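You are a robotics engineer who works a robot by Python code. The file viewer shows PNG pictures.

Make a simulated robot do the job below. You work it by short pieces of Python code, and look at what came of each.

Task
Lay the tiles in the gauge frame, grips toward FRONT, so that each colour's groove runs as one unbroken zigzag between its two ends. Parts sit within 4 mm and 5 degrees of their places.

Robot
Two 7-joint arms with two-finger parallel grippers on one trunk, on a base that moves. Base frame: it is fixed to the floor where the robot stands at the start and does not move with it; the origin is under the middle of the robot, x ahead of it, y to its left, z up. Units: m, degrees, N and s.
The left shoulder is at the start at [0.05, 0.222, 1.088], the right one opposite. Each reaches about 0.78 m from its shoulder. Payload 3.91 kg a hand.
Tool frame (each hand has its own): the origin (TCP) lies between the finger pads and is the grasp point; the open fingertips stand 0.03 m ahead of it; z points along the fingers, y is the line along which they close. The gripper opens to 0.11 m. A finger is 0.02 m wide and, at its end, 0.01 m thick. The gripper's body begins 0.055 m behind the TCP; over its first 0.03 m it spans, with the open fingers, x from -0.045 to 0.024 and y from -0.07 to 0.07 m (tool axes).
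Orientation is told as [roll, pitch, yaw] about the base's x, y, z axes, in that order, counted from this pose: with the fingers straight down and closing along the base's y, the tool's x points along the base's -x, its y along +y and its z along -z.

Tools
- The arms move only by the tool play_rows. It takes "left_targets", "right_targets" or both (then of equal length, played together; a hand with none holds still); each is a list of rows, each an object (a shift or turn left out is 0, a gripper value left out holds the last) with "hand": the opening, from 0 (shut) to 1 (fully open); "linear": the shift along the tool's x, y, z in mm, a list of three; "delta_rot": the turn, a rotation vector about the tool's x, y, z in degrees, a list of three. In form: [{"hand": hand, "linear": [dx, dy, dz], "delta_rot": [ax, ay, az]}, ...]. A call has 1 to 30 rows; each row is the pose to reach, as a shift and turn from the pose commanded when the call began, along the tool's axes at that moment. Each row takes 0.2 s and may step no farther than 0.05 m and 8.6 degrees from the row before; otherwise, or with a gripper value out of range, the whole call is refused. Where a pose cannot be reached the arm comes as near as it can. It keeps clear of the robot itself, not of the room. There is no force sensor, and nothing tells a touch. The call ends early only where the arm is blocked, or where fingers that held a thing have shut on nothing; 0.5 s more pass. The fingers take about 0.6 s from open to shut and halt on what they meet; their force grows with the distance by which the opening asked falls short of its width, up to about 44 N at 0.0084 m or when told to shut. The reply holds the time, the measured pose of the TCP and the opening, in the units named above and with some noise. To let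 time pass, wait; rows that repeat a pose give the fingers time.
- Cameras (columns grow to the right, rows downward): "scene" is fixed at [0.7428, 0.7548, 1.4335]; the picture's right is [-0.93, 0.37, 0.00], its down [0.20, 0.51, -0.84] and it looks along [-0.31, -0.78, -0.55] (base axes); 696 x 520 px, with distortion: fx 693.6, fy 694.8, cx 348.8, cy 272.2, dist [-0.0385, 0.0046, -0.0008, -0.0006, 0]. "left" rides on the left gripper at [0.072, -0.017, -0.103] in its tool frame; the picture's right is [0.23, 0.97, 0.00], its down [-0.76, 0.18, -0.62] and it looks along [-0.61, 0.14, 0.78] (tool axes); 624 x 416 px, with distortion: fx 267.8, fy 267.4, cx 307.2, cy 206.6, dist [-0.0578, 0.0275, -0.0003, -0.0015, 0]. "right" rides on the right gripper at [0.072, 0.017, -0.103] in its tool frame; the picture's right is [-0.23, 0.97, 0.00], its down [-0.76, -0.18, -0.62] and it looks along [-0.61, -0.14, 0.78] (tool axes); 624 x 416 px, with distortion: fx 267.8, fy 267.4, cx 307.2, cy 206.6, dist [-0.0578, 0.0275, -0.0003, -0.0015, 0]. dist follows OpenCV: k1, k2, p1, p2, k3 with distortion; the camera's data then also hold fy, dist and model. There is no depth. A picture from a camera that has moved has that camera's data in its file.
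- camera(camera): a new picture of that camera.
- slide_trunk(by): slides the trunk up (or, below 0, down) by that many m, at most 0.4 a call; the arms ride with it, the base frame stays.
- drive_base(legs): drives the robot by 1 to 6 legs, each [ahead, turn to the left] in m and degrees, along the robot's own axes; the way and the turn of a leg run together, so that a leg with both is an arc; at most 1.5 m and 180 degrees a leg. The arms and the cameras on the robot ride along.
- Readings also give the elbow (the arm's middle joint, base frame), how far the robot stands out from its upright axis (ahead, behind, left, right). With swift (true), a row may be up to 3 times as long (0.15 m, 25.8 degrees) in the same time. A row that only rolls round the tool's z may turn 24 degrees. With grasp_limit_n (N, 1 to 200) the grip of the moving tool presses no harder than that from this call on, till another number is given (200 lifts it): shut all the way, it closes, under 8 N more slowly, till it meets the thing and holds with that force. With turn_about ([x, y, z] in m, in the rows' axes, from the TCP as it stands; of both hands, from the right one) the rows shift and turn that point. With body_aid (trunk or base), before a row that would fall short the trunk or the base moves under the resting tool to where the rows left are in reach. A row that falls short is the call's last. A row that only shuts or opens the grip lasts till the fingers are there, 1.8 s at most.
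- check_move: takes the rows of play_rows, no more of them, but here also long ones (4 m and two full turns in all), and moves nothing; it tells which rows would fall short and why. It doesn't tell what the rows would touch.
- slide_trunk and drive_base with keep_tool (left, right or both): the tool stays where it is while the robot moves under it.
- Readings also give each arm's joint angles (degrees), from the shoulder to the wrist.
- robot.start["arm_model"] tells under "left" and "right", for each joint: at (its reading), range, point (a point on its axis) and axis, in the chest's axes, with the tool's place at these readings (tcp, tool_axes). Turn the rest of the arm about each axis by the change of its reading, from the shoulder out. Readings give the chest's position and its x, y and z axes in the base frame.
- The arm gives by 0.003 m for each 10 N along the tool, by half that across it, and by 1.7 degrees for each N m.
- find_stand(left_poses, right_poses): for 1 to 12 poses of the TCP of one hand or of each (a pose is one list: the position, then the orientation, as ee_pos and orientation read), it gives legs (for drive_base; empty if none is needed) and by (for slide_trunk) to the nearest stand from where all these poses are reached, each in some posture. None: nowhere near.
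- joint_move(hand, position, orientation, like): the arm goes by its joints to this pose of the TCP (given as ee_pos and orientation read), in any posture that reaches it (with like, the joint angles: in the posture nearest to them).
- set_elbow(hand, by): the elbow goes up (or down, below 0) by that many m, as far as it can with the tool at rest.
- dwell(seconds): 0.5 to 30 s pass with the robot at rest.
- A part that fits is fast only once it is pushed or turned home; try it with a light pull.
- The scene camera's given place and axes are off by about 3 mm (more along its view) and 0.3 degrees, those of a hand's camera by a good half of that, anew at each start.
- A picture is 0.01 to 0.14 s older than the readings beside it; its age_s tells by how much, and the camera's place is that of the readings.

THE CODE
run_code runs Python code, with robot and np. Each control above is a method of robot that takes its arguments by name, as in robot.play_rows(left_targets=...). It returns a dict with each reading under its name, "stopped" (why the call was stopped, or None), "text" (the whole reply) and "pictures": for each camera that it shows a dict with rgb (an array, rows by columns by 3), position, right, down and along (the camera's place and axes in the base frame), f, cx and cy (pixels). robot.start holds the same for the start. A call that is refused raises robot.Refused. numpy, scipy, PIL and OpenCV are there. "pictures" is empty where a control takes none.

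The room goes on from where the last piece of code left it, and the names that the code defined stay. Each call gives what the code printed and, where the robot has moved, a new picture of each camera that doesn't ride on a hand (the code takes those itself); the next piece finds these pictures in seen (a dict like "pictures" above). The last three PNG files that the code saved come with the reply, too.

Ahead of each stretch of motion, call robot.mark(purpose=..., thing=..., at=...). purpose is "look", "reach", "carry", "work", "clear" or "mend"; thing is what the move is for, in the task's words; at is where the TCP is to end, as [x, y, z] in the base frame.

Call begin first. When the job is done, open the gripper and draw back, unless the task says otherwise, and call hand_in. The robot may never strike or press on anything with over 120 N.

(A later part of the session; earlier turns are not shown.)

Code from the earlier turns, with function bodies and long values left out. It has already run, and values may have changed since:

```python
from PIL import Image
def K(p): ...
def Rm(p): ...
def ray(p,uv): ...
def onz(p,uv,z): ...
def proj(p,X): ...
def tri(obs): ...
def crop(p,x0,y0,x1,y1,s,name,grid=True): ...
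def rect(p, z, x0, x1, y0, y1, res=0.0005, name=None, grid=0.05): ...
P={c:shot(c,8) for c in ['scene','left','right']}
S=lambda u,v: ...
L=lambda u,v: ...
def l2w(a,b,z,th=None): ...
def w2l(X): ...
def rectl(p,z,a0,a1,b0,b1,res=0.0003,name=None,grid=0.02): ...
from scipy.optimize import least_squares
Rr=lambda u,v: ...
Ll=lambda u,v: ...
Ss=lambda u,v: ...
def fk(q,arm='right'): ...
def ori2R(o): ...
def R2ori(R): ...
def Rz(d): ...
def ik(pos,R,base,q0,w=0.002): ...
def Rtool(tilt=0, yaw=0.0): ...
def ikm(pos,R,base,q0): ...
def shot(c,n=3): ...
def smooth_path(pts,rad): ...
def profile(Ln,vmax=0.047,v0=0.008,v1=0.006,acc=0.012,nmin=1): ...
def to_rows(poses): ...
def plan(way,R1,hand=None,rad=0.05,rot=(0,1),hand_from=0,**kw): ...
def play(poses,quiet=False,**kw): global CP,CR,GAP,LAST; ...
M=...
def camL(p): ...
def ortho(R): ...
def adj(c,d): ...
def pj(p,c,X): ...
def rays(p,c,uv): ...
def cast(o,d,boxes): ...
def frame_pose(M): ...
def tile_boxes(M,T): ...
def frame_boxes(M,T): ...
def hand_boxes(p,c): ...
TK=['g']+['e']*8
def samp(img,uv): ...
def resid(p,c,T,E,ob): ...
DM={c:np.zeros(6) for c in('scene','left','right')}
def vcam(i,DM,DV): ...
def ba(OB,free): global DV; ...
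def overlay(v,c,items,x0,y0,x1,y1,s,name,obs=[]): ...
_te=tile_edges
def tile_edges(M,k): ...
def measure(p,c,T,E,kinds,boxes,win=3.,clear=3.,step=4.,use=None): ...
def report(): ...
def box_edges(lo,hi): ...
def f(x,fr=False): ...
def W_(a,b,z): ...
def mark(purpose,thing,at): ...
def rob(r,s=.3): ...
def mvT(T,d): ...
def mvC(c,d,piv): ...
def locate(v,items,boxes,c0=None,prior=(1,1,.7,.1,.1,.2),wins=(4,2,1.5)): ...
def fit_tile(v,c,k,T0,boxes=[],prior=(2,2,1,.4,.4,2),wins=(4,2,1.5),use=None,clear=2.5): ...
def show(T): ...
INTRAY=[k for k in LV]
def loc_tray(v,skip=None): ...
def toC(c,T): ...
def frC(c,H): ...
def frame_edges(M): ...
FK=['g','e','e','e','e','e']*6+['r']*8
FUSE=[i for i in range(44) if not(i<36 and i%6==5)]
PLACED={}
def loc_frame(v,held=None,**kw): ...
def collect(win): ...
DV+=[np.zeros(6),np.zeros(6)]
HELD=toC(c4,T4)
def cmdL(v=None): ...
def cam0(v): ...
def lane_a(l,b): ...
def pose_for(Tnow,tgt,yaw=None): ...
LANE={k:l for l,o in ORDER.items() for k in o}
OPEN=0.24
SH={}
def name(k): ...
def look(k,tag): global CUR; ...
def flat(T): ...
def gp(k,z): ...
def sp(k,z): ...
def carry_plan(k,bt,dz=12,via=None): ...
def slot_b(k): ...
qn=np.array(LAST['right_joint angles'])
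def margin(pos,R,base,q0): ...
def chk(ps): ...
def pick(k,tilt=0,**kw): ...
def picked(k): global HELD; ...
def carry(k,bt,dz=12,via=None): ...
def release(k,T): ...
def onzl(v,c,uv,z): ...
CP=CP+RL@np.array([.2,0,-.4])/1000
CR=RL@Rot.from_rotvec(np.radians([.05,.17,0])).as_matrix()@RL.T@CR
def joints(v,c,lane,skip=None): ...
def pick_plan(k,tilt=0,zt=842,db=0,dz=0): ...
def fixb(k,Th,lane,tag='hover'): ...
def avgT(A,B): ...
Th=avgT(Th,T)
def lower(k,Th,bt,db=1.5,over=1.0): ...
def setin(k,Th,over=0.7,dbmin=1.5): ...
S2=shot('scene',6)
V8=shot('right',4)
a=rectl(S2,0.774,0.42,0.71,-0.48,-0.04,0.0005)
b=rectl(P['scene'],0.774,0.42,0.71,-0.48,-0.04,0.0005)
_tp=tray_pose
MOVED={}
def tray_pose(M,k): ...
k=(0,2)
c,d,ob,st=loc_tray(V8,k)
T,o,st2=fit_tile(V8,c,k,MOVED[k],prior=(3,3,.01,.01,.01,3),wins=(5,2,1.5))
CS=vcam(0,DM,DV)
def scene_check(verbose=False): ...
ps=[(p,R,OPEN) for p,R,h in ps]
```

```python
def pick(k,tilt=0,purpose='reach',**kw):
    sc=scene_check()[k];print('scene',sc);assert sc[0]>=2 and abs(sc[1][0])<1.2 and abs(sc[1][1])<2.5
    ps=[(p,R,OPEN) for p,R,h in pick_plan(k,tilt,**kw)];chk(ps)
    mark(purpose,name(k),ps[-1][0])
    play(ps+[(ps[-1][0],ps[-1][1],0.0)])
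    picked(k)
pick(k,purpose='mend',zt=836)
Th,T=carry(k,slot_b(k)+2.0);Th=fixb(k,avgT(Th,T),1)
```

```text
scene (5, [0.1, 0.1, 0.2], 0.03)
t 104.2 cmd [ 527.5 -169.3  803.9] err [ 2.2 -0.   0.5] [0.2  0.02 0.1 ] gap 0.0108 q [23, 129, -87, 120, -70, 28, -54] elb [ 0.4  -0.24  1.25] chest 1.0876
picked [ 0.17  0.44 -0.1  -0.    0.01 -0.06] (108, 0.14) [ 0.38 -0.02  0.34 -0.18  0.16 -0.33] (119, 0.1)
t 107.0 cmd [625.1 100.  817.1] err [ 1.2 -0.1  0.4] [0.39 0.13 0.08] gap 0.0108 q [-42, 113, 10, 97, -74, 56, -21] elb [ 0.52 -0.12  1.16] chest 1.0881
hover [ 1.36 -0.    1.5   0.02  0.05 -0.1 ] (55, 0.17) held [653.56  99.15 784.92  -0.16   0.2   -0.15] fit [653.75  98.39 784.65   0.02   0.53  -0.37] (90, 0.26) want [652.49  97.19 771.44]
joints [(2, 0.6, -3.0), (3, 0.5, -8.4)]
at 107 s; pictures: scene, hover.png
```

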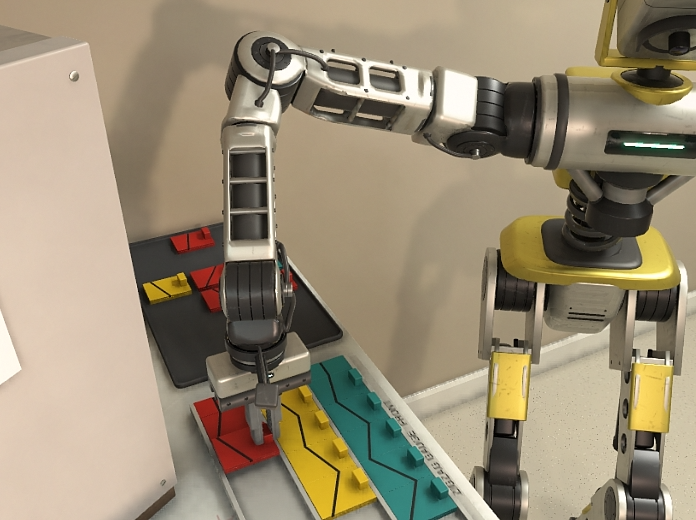

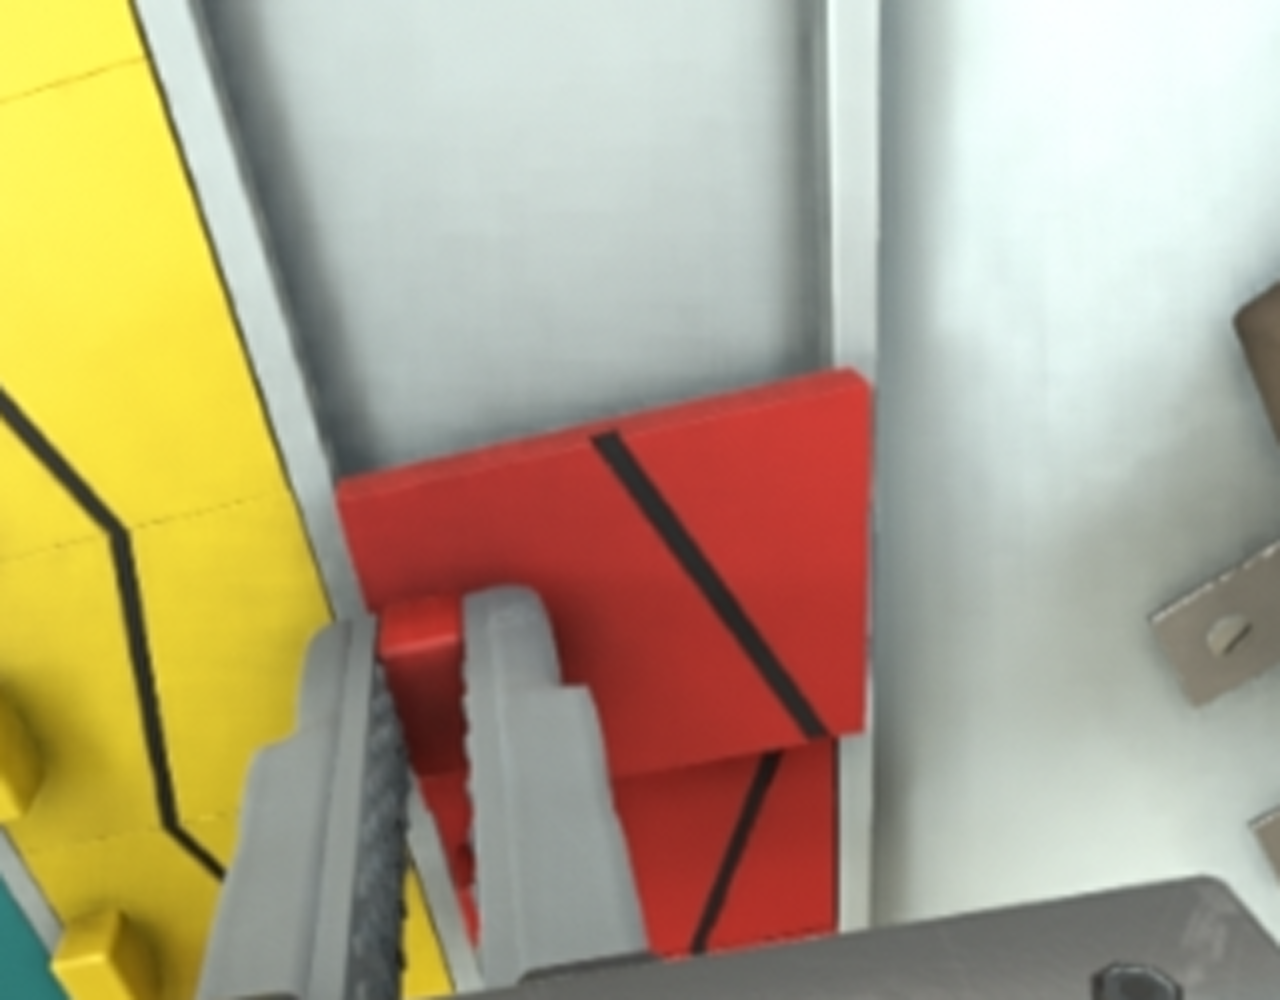

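```python
def loc_frame(v,held=None,skip=None,**kw):
    F=frame_pose(M)
    bx=lambda c:frame_boxes(M,F)+[b for T in PLACED.values() for b in tile_boxes(M,T)]+(tile_boxes(M,frC(c,held)) if held else [])
    pb=w2l(v['CP'])*1000
    it=[(T,tile_edges(M,j),TK,[0]) for j,T in PLACED.items() if abs(T[0][1]-pb[1])<130 and np.hypot(T[0][0]-27-pb[0],T[0][1]-pb[1])>20]
    return locate(v,[(F,frame_edges(M),FK,FUSE)]+it,bx,prior=(1.5,1.5,1,.15,.15,.2),wins=(5,2.5,1.5),**kw)
def fit_held(v,c,k,T0,use=(0,1,2,4,7),prior=(.5,.7,.3,.2,.2,.7)):
    d=np.zeros(6);E=_te(M,k)
    for win in(2,1.5):
        T=mvT(T0,d);ob=measure(v,c,T,E,TK,hand_boxes(v,c)+tile_boxes(M,T),win,clear=2.5,step=3,use=use)
        g=lambda x:resid(v,c,mvT(T0,x),E,ob)
        d=least_squares(lambda x:np.r_[rob(g(x)),x/prior],d,method='lm').x
    r=g(d);return mvT(T0,d),ob,(len(r),round(float(np.median(abs(r))*1.48),2))
def look(k,tag):
    global CUR
    v=shot('right',4);SH[k,tag]=v
    c,d,ob,st=loc_frame(v,HELD);Th=frC(c,HELD)
    T,o,st2=fit_held(v,c,k,Th,use=(0,7) if tag=='down' else (0,1,2,4,7))
    print(tag,d.round(2),st,'held',show(Th),'fit',show(T),st2,'want',np.round([lane_a(LANE[k],slot_b(k)),slot_b(k),M['fz']],2))
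    v['c']=c;v['ob']=ob;v['o']=o;v['T']=T;v['tiles']=list(INTRAY);v['boxes']=[b for t in [T]+list(PLACED.values()) for b in tile_boxes(M,t)]
    crop(v,200,0,520,250,4,tag+'.png',False);CUR=Th
    return Th,T
PLACED[(2,6)]=(np.array([652.15,43.9,M['fz']+.3]),Rz(0))
Th,T=look(k,'hover');v=SH[k,'hover'];print(joints(v,v['c'],1))
overlay(v,v['c'],[(T,_te(M,k))],140,0,460,250,4,'hover.png',[x[2] for x in v['ob']]+[v['o']])
for kk in[(1,2),(2,2),(0,5)]:
    v=SH[kk,'hover'];print(show(v['T']),show(fit_held(v,v['c'],kk,v['T'])[0]))
```

```text
hover [ 1.13 -0.43  1.78  0.02 -0.14 -0.14] (177, 0.15) held [653.32  98.7  785.29  -0.16   0.01  -0.19] fit [653.46  98.01 784.76   0.     0.15  -0.55] (116, 0.19) want [652.49  97.19 771.44]
[(1, 0.4, -1.0), (2, 0.2, -3.0), (3, 0.1, -7.3)]
[498.91 154.28 783.82  -0.09   0.01  -0.05] [498.98 153.97 783.45   0.02   0.01   0.01]
[576.17 152.78 783.53  -0.01   0.06  -0.03] [576.22 152.61 783.36   0.09   0.09  -0.01]
[575.72  99.52 782.77  -0.05  -0.04  -0.06] [575.77  99.26 782.57   0.14  -0.02   0.06]
at 107 s; pictures: hover.png
```

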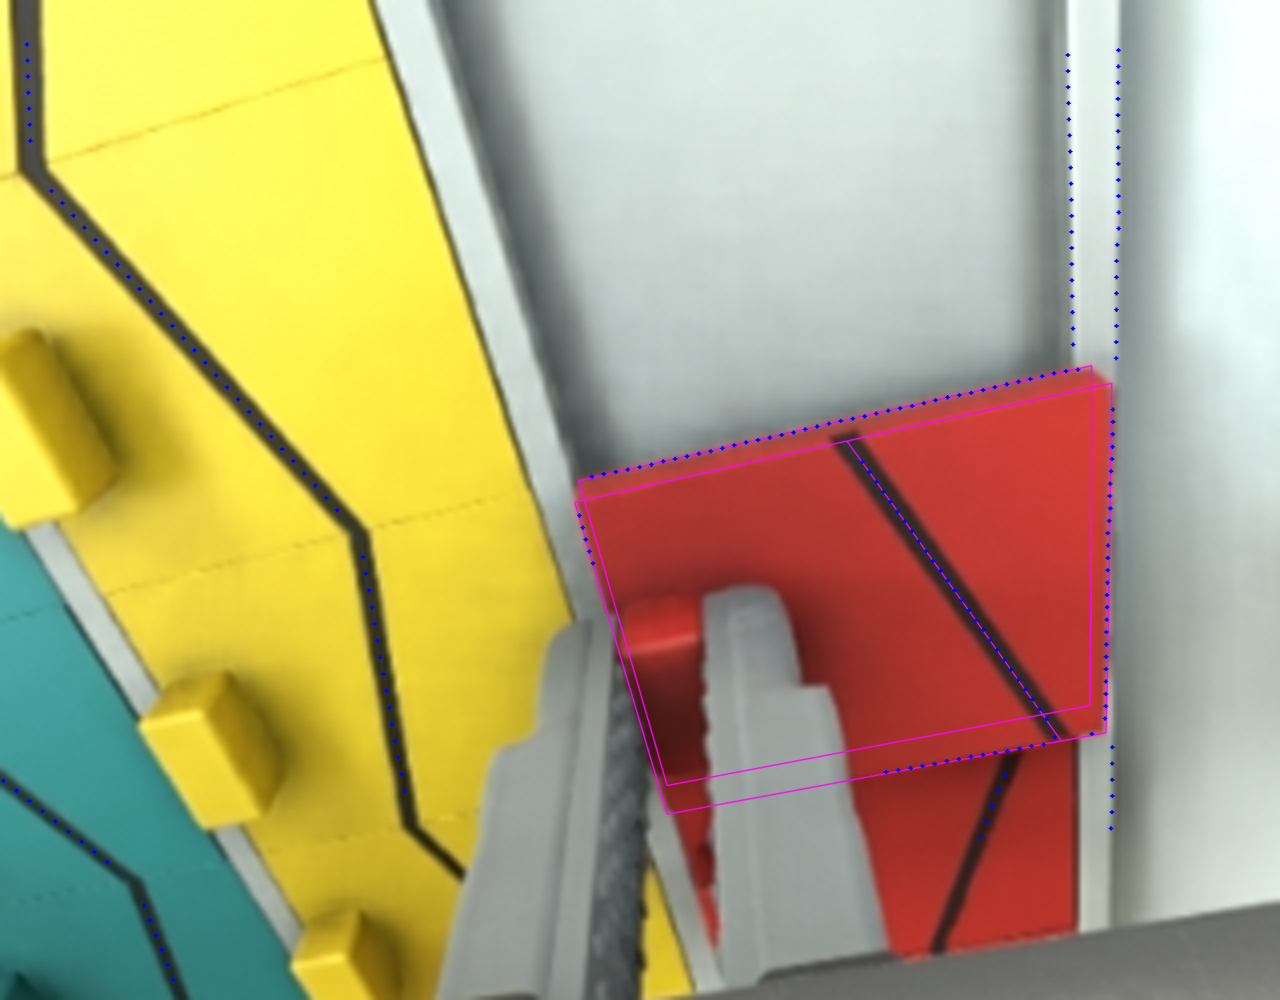

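```python
v=SH[k,'hover'];Th=(np.array([653.42,98.4,785.15]),T[1]);HELD=toC(v['c'],Th)
setin(k,Th,over=1.2,dbmin=2.3)
k=(1,6);pick(k,tilt=12,dz=0.7)
Th,T=carry(k,slot_b(k)+2.0);Th=fixb(k,avgT(Th,T),1)
```

```text
t 108.2 cmd [624.3  97.3 803.4] err [1.5 0.8 3.7] [ 0.42 -0.17  0.17] gap 0.0108 q [-44, 113, 11, 96, -74, 53, -21] elb [ 0.52 -0.11  1.16] chest 1.0882
down [ 1.15  1.3   2.44  0.06 -0.21 -0.04] (213, 0.16) held [652.62  97.75 772.13   0.05   0.08   0.04] fit [652.68  97.42 772.15   0.05   0.05   0.02] (69, 0.08) want [652.49  97.19 771.44]
joints [(2, 0.2, -3.1), (3, 0.1, -9.3)]
b off 0.41
released [ 0.97  0.49  0.16  0.03 -0.18 -0.  ] (200, 0.16) [652.31  97.15 771.74   0.    -0.     0.11] (69, 0.1)
scene (3, [0.0, 0.1, -0.1], 0.12)
t 112.8 cmd [ 540.7 -434.2  805.2] err [ 1.5  1.3 -1. ] [ 0.  -0.   0.2] gap 0.0108 q [49, 130, -120, 81, -55, 38, -102] elb [ 0.36 -0.3   1.19] chest 1.0872
picked [-0.95  0.39 -2.33  0.04  0.06  0.09] (87, 0.13) [-0.04  0.08  0.15 -0.07 -0.04 -0.01] (115, 0.09)
t 116.7 cmd [625.2 158.3 816.3] err [0.4 0.9 2. ] [ 0.12 -0.19  0.03] gap 0.0108 q [-57, 138, 14, 84, -56, 58, -22] elb [0.52 0.01 1.19] chest 1.0872
hover [-0.29  0.65  1.86 -0.16 -0.22 -0.16] (181, 0.14) held [651.94 153.56 785.42  -0.28  -0.32  -0.21] fit [652.02 152.78 784.91  -0.16  -0.15  -0.15] (114, 0.14) want [652.54 150.99 771.44]
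joints [(3, 0.3, -1.7)]
at 117 s; pictures: scene, down.png, rel.png, hover.png
```

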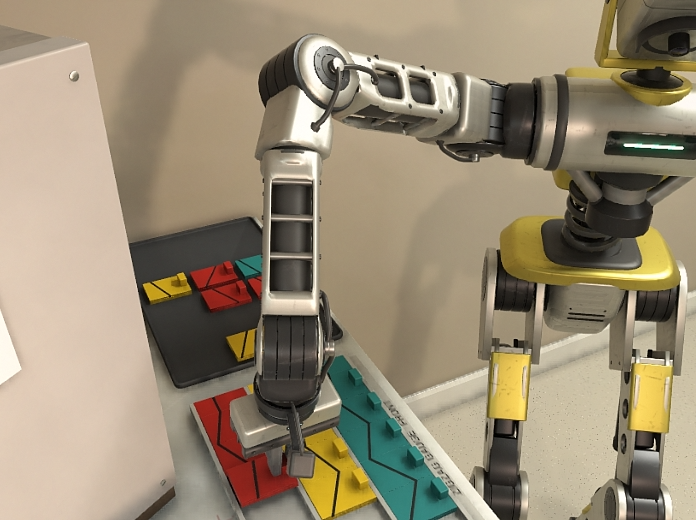

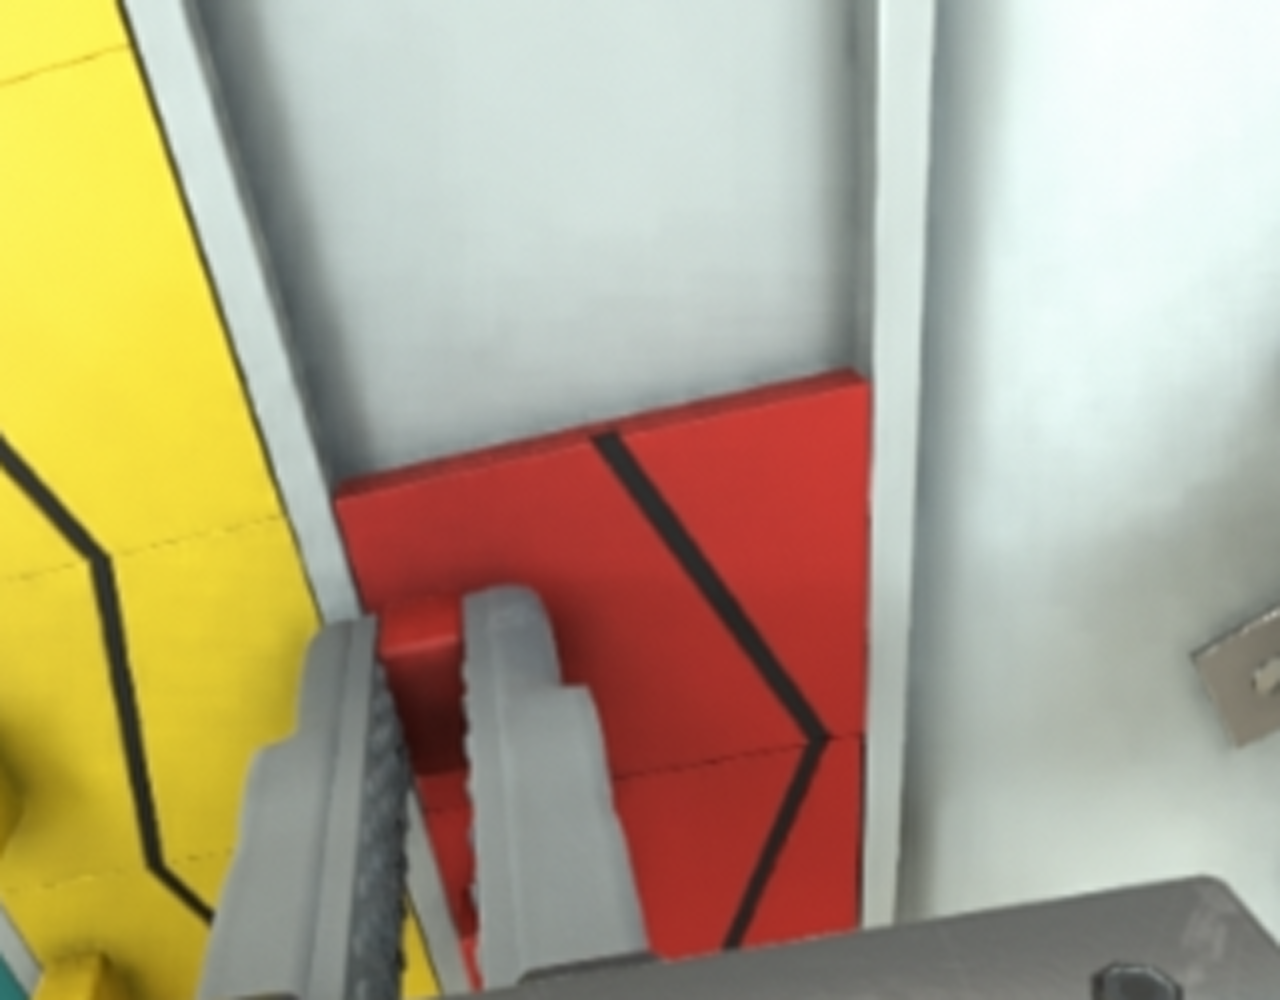

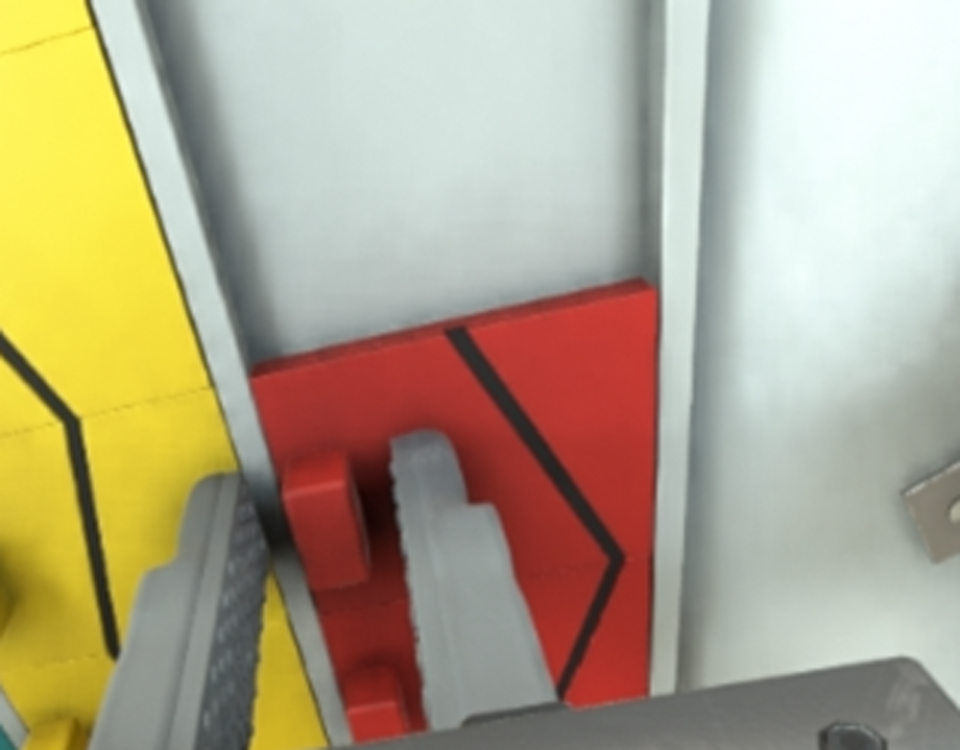

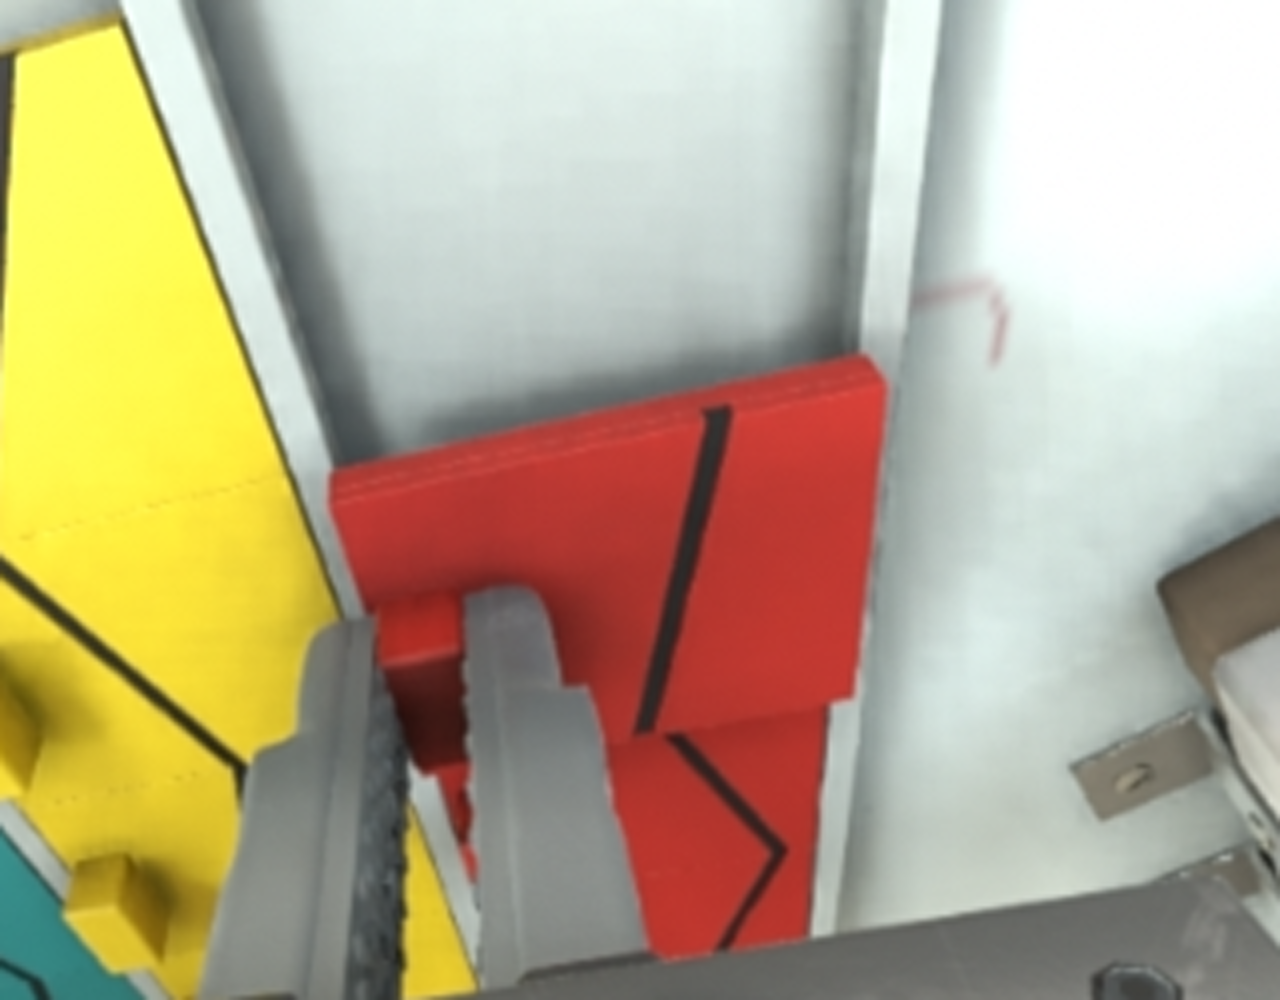

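```python
def zfix(Th):
    z0=frC(cam0({'CP':CP,'CR':CR}),HELD)[0][2];return np.r_[Th[0][:2],Th[0][2]-0.7*max(0,Th[0][2]-z0-.3)],Th[1]
setin(k,zfix(Th),over=1.2,dbmin=2.0)
k=(1,3);pick(k)
Th,T=carry(k,slot_b(k)+2.0);Th=fixb(k,avgT(Th,T),1)
```

```text
t 117.8 cmd [625.8 154.7 803.5] err [0.8 1.8 2.2] [ 0.11 -0.09 -0.13] gap 0.0108 q [-59, 137, 14, 83, -56, 56, -22] elb [0.52 0.01 1.18] chest 1.0872
down [ 0.02  1.76  1.58 -0.11 -0.09 -0.25] (232, 0.17) held [652.9  151.16 772.27  -0.22  -0.19  -0.17] fit [652.88 150.57 772.33  -0.21  -0.18   0.01] (67, 0.07) want [652.54 150.99 771.44]
joints [(3, 0.4, -1.5)]
b off -0.23
released [ 1.23  1.61  0.82 -0.09 -0.02 -0.25] (227, 0.13) [652.99 151.2  771.74  -0.    -0.    -0.11] (55, 0.1)
scene (4, [0.0, -0.1, 0.0], 0.02)
t 121.8 cmd [ 540.2 -240.   803.9] err [ 0.7 -0.5  0.7] [ 0.   0.  -0.1] gap 0.0106 q [32, 130, -98, 110, -57, 30, -77] elb [ 0.39 -0.26  1.24] chest 1.0879
picked [-0.7  -0.42 -0.11 -0.01  0.03 -0.38] (135, 0.12) [-0.51 -0.15  0.   -0.13  0.01 -0.11] (119, 0.11)
t 125.3 cmd [625.2 206.2 817.4] err [ 0.4 -1.3  0.6] [0.   0.   0.15] gap 0.0106 q [-58, 136, 17, 83, -52, 49, -24] elb [0.52 0.   1.18] chest 1.0867
hover [ 0.53 -0.55 -0.51  0.    0.14 -0.01] (235, 0.2) held [652.81 206.24 782.86  -0.11   0.13  -0.05] fit [652.93 205.5  782.21   0.04   0.24  -0.1 ] (118, 0.16) want [652.58 204.79 771.44]
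joints []
at 125 s; pictures: scene, down.png, rel.png, hover.png
```

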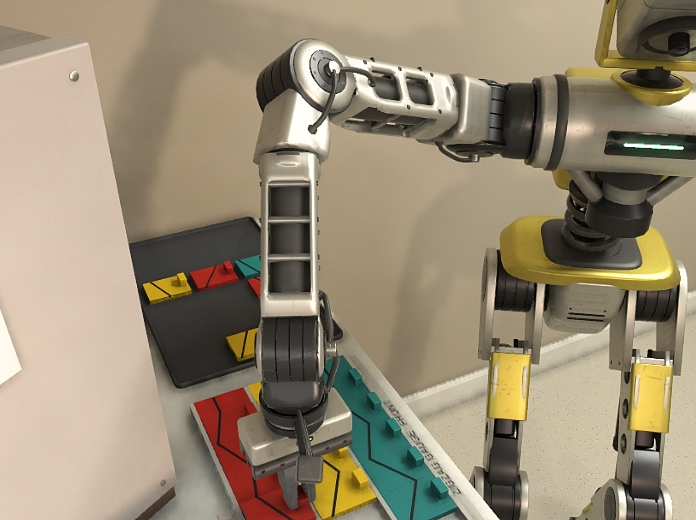

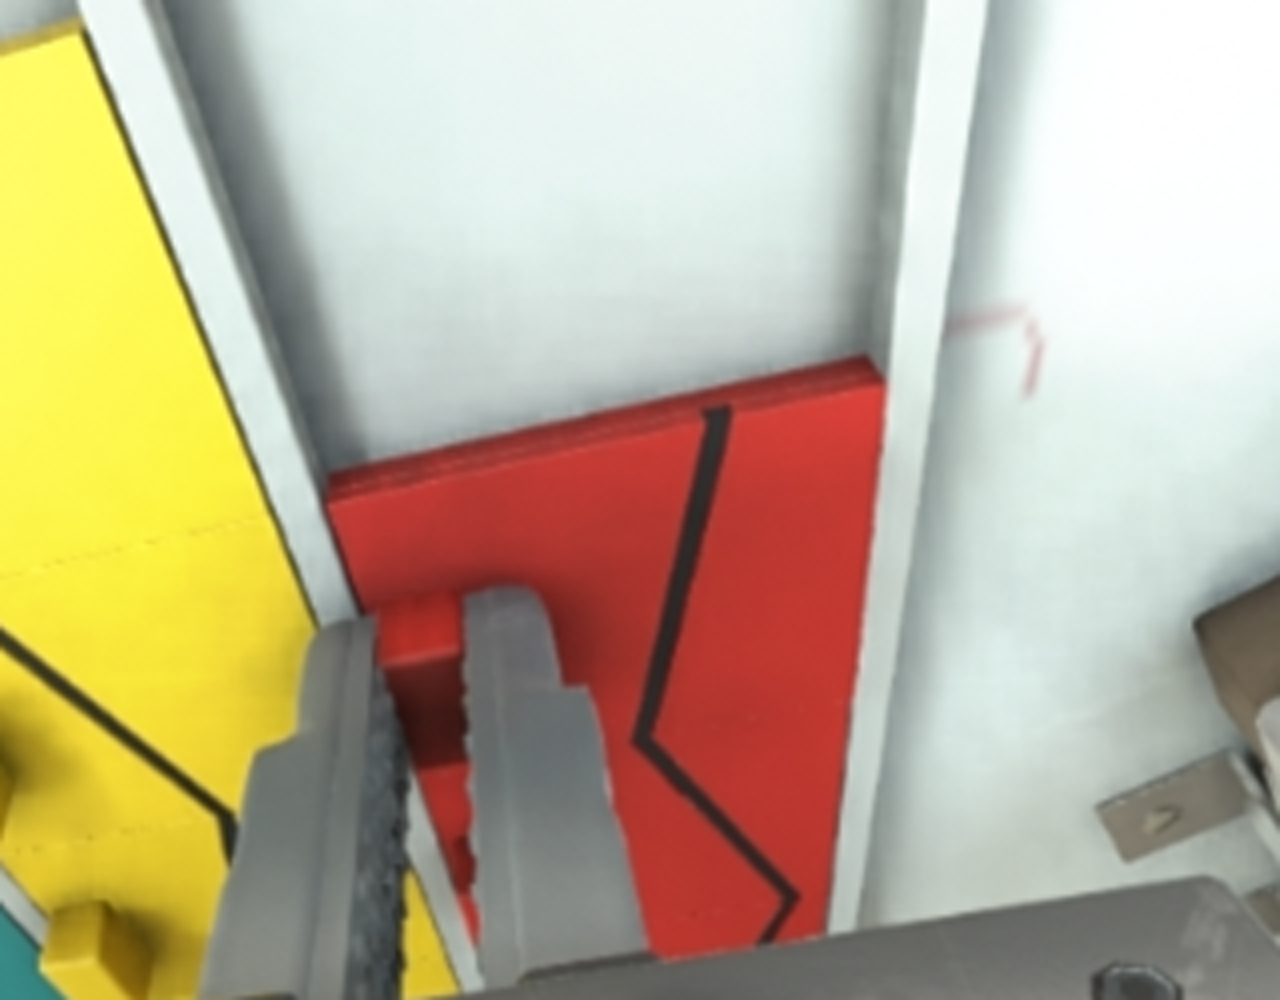

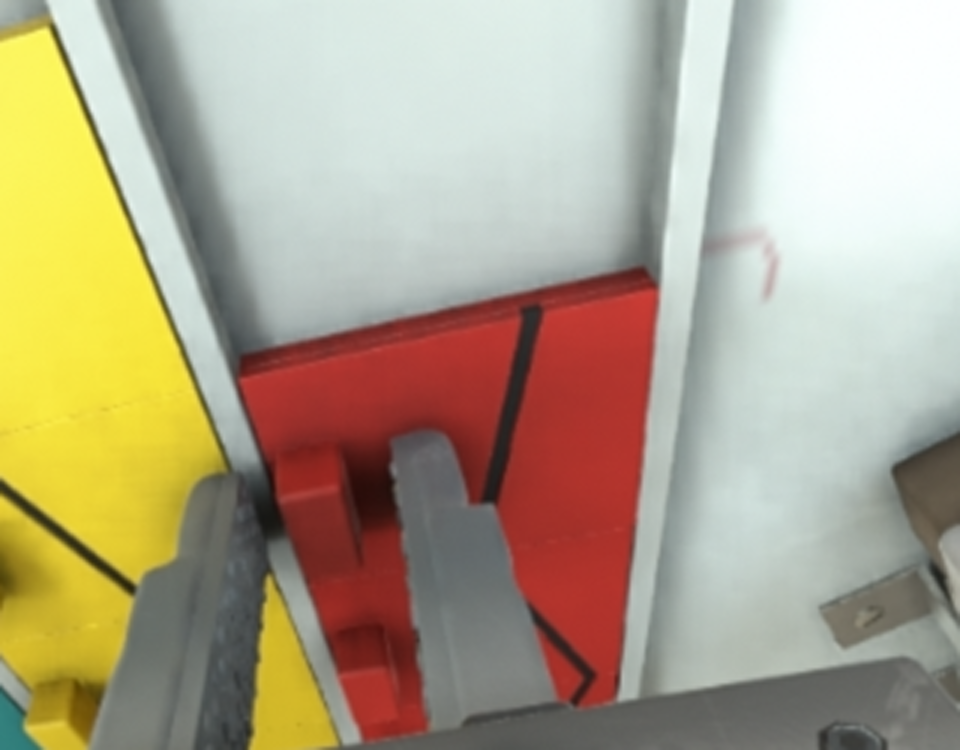

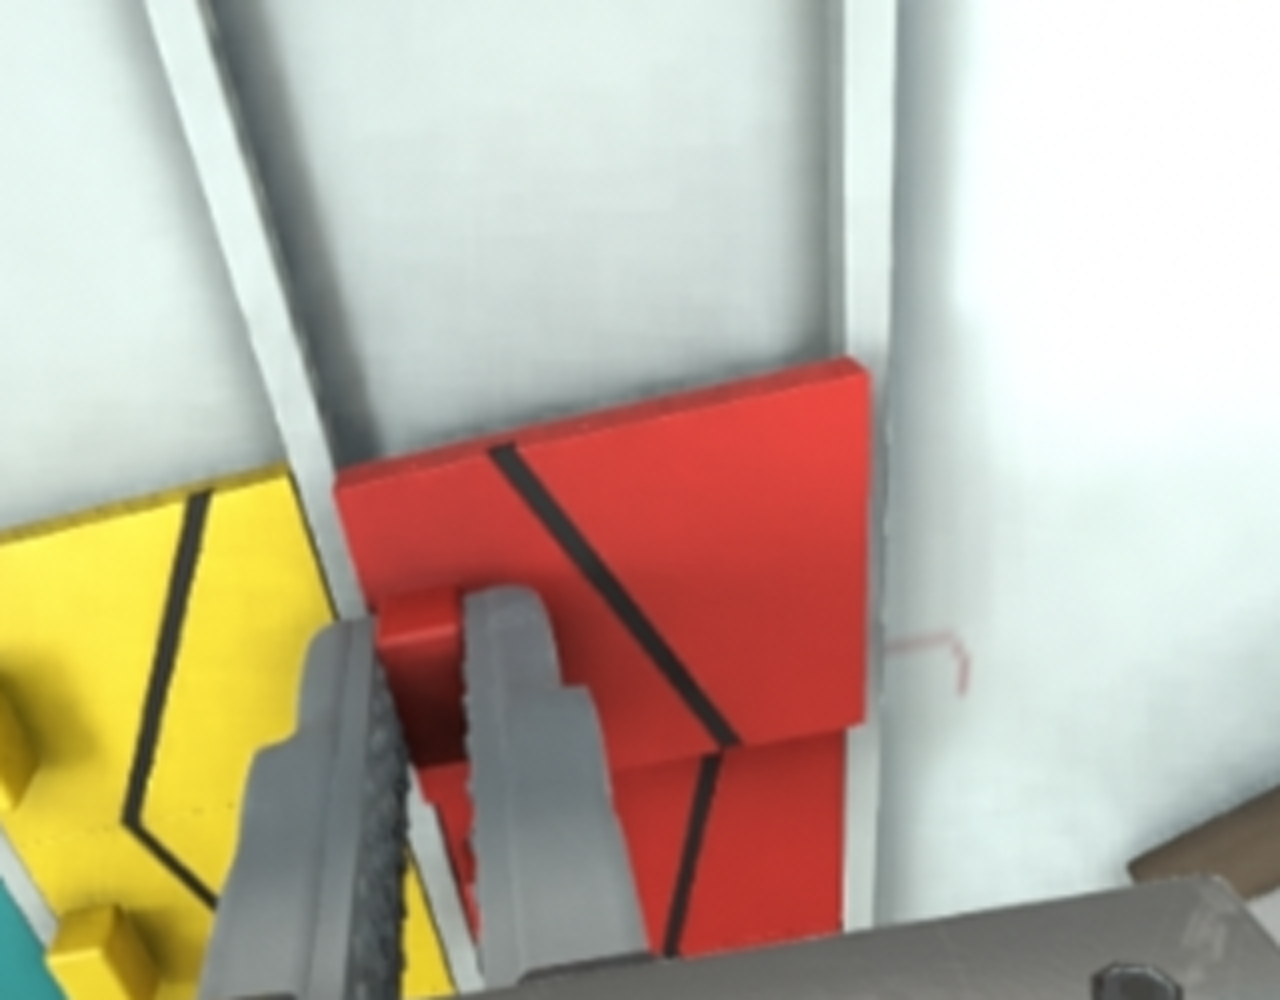

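```python
setin(k,zfix(Th),over=1.0,dbmin=2.0)
base=np.array([0.0254,0.0383,1.0876,60.85])
print([(kk,round(margin(sp(kk,803)[0]+[0,.003,0],Rtool(0),base,qn)[0],1)) for kk in[(2,1),(2,4),(1,4)]])
k=(2,4);pick(k)
Th,T=carry(k,slot_b(k)+2.0);Th=fixb(k,avgT(Th,T),0)
```

```text
t 126.2 cmd [625.  203.7 806. ] err [ 0.9 -0.1  1.6] [0.1  0.01 0.21] gap 0.0106 q [-60, 136, 17, 82, -52, 48, -24] elb [0.52 0.01 1.18] chest 1.0867
down [1.02 1.44 1.57 0.1  0.05 0.1 ] (244, 0.16) held [653.11 205.83 773.57  -0.01   0.03   0.08] fit [653.31 205.28 773.6    0.01   0.     0.09] (67, 0.09) want [652.58 204.79 771.44]
joints []
b off 1.04
released [ 0.85  1.1  -0.08  0.06  0.04  0.08] (228, 0.13) [652.86 205.65 771.74  -0.    -0.    -0.  ] (47, 0.09)
[((2, 1), np.float64(3.1)), ((2, 4), np.float64(3.0)), ((1, 4), np.float64(-1.0))]
scene (4, [-0.1, 0.2, 0.2], 0.03)
t 131.0 cmd [ 622.5 -307.   803.9] err [3.2 0.4 1.1] [ 0.1   0.01 -0.  ] gap 0.0108 q [37, 120, -101, 80, -41, 44, -98] elb [ 0.41 -0.26  1.19] chest 1.0865
picked [ 1.17 -0.08 -0.33  0.05 -0.02 -0.17] (242, 0.09) [ 1.63  0.06  0.31 -0.11 -0.08 -0.02] (121, 0.11)
t 134.9 cmd [548.3 259.7 816.9] err [1.5 0.4 0.7] [0.1  0.01 0.13] gap 0.0108 q [-61, 142, 27, 90, -60, 49, -6] elb [0.51 0.04 1.19] chest 1.0868
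hover [ 0.88  1.35  1.25  0.2   0.05 -0.15] (266, 0.18) held [576.24 261.87 784.67   0.03  -0.01  -0.2 ] fit [576.3  261.47 784.4    0.16   0.04  -0.14] (115, 0.11) want [575.66 258.59 771.44]
joints [(4, 1.1, -2.4)]
at 135 s; pictures: scene, down.png, rel.png, hover.png
```

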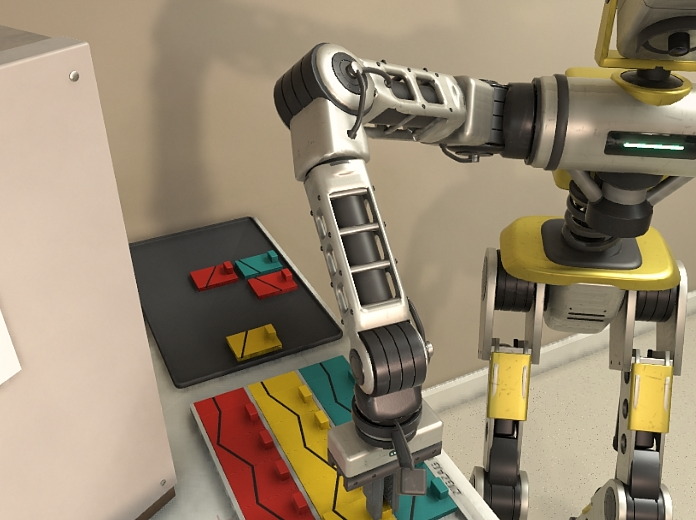

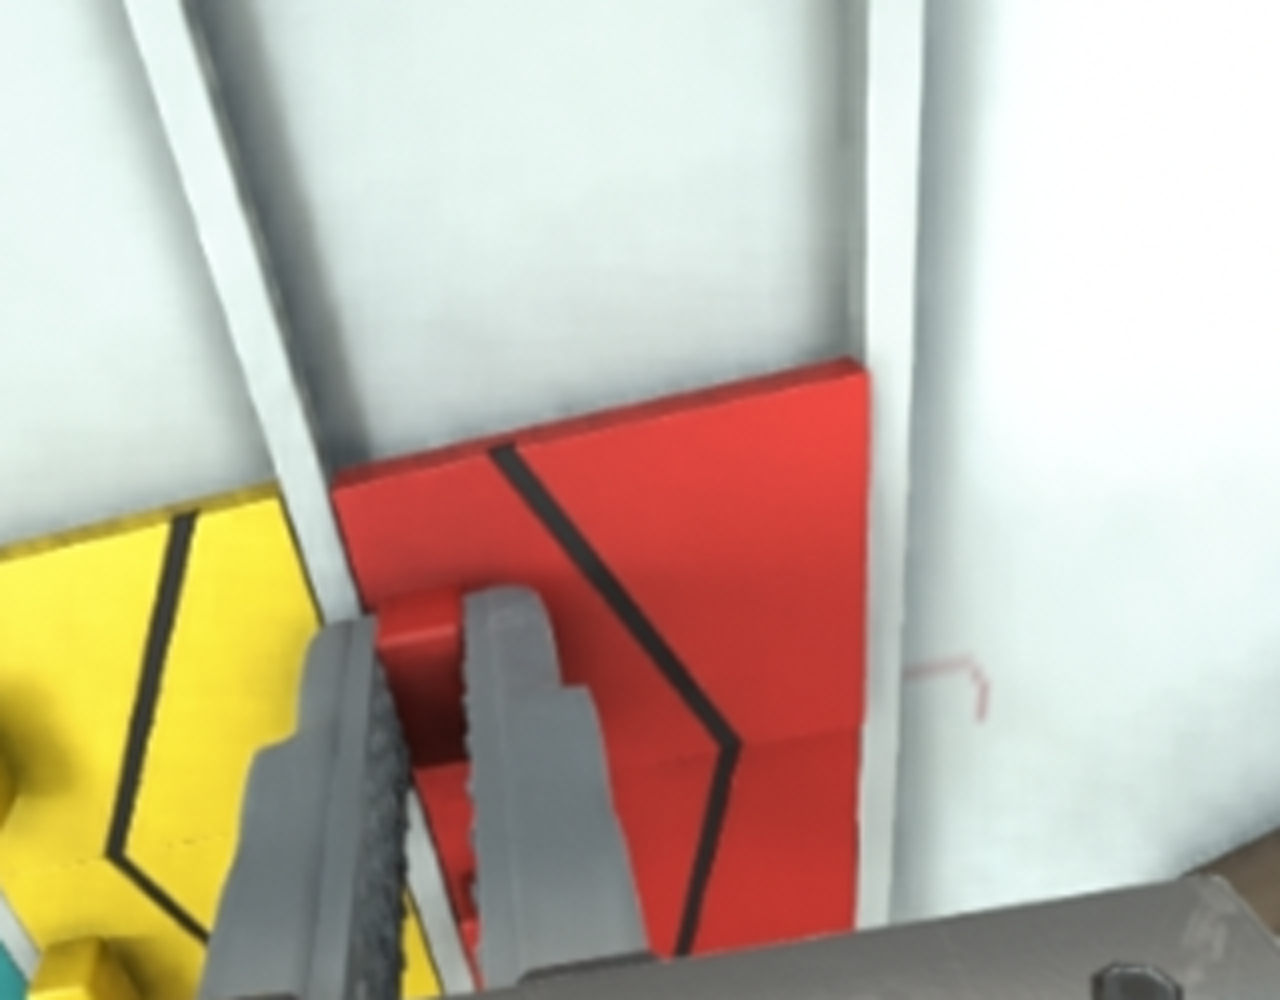

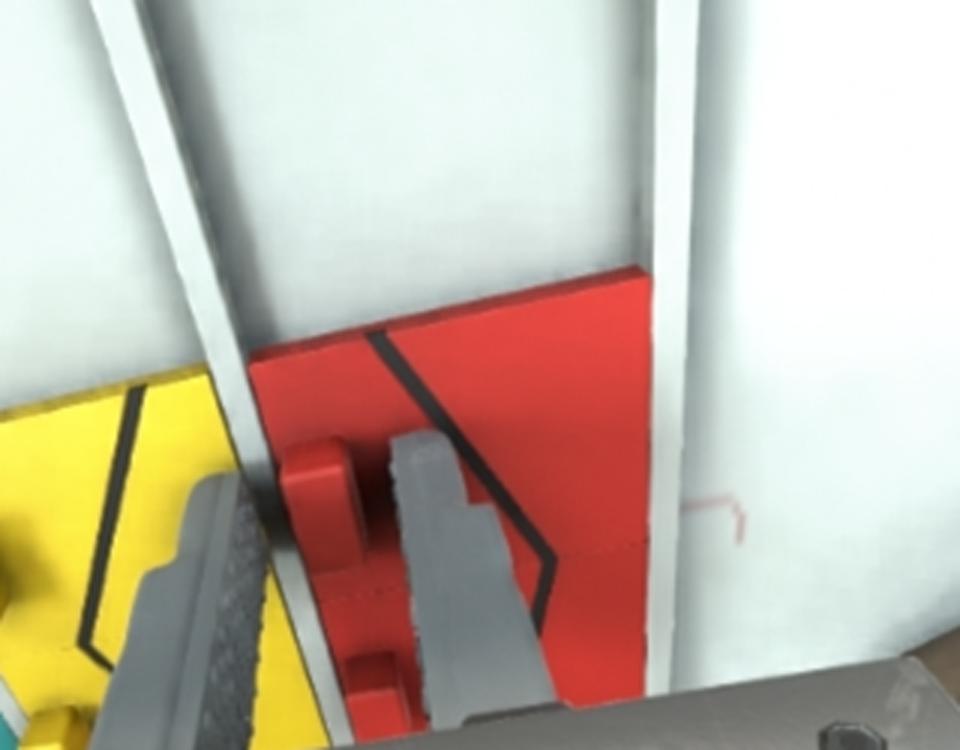

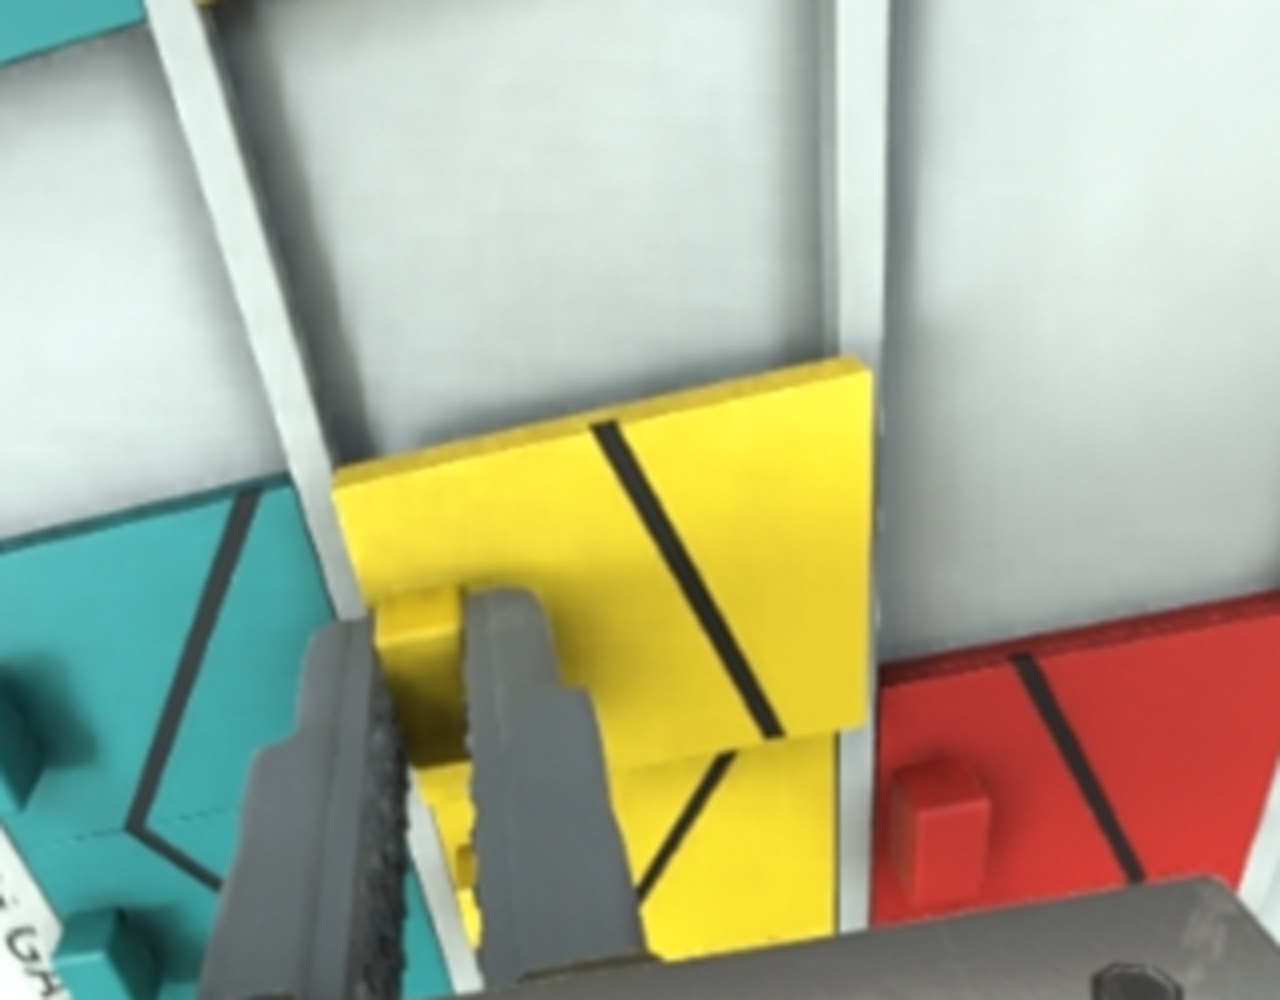

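```python
def edge_b(v,c,lane,b0,z,rng=4,a0=-30,a1=30,B=None):
    bs=b0+np.arange(-rng,rng+.01,.1);aa=lane_a(lane,b0)+np.arange(a0,a1+.1,.5)
    X=np.stack(np.broadcast_arrays(aa[:,None],bs[None],z),-1);uv=pj(v,c,X.reshape(-1,3)).reshape(X.shape[:2]+(2,))
    ok=((uv[...,0]>1)&(uv[...,0]<622)&(uv[...,1]>1)&(uv[...,1]<414)).all(1)
    if ok.sum()<5: return None
    y=samp(v['sp'],uv[ok]).mean(0);g=np.sqrt((np.diff(y,axis=0)**2)@[.3,.59,.11])*10;bm=(bs[1:]+bs[:-1])/2
    return [(round(float(bm[i]),2),round(float(g[i]))) for i in range(1,len(g)-1) if g[i]>g[i-1] and g[i]>=g[i+1] and g[i]>8]
v=SH[k,'hover'];c=v['c']
print('block',edge_b(v,c,0,341,M['fz']),'tile',edge_b(v,c,0,286.5,M['fz']+.4),'red',edge_b(v,c,2,233,M['fz']+.4))
setin(k,zfix(Th),over=0.8,dbmin=2.3)
```

```text
block [(340.55, 15), (342.25, 54), (342.95, 85)] tile [(286.35, 65), (288.55, 87)] red [(232.25, 25), (235.15, 9)]
t 136.0 cmd [547.7 256.7 804.3] err [1.  1.2 2.2] [ 0.31 -0.07  0.  ] gap 0.0108 q [-62, 142, 26, 90, -61, 48, -5] elb [0.51 0.04 1.18] chest 1.0868
down [ 0.77  1.75  1.83  0.24 -0.   -0.17] (290, 0.19) held [575.61 259.28 772.7    0.08  -0.07  -0.09] fit [575.73 258.82 772.73   0.08  -0.1   -0.11] (61, 0.09) want [575.66 258.59 771.44]
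joints [(4, 1.1, -1.9)]
b off -0.41
released [-0.03  0.4  -0.35  0.19 -0.02 -0.14] (259, 0.18) [575.37 259.11 771.74   0.    -0.    -0.04] (69, 0.07)
at 137 s; pictures: scene, down.png, rel.png
```

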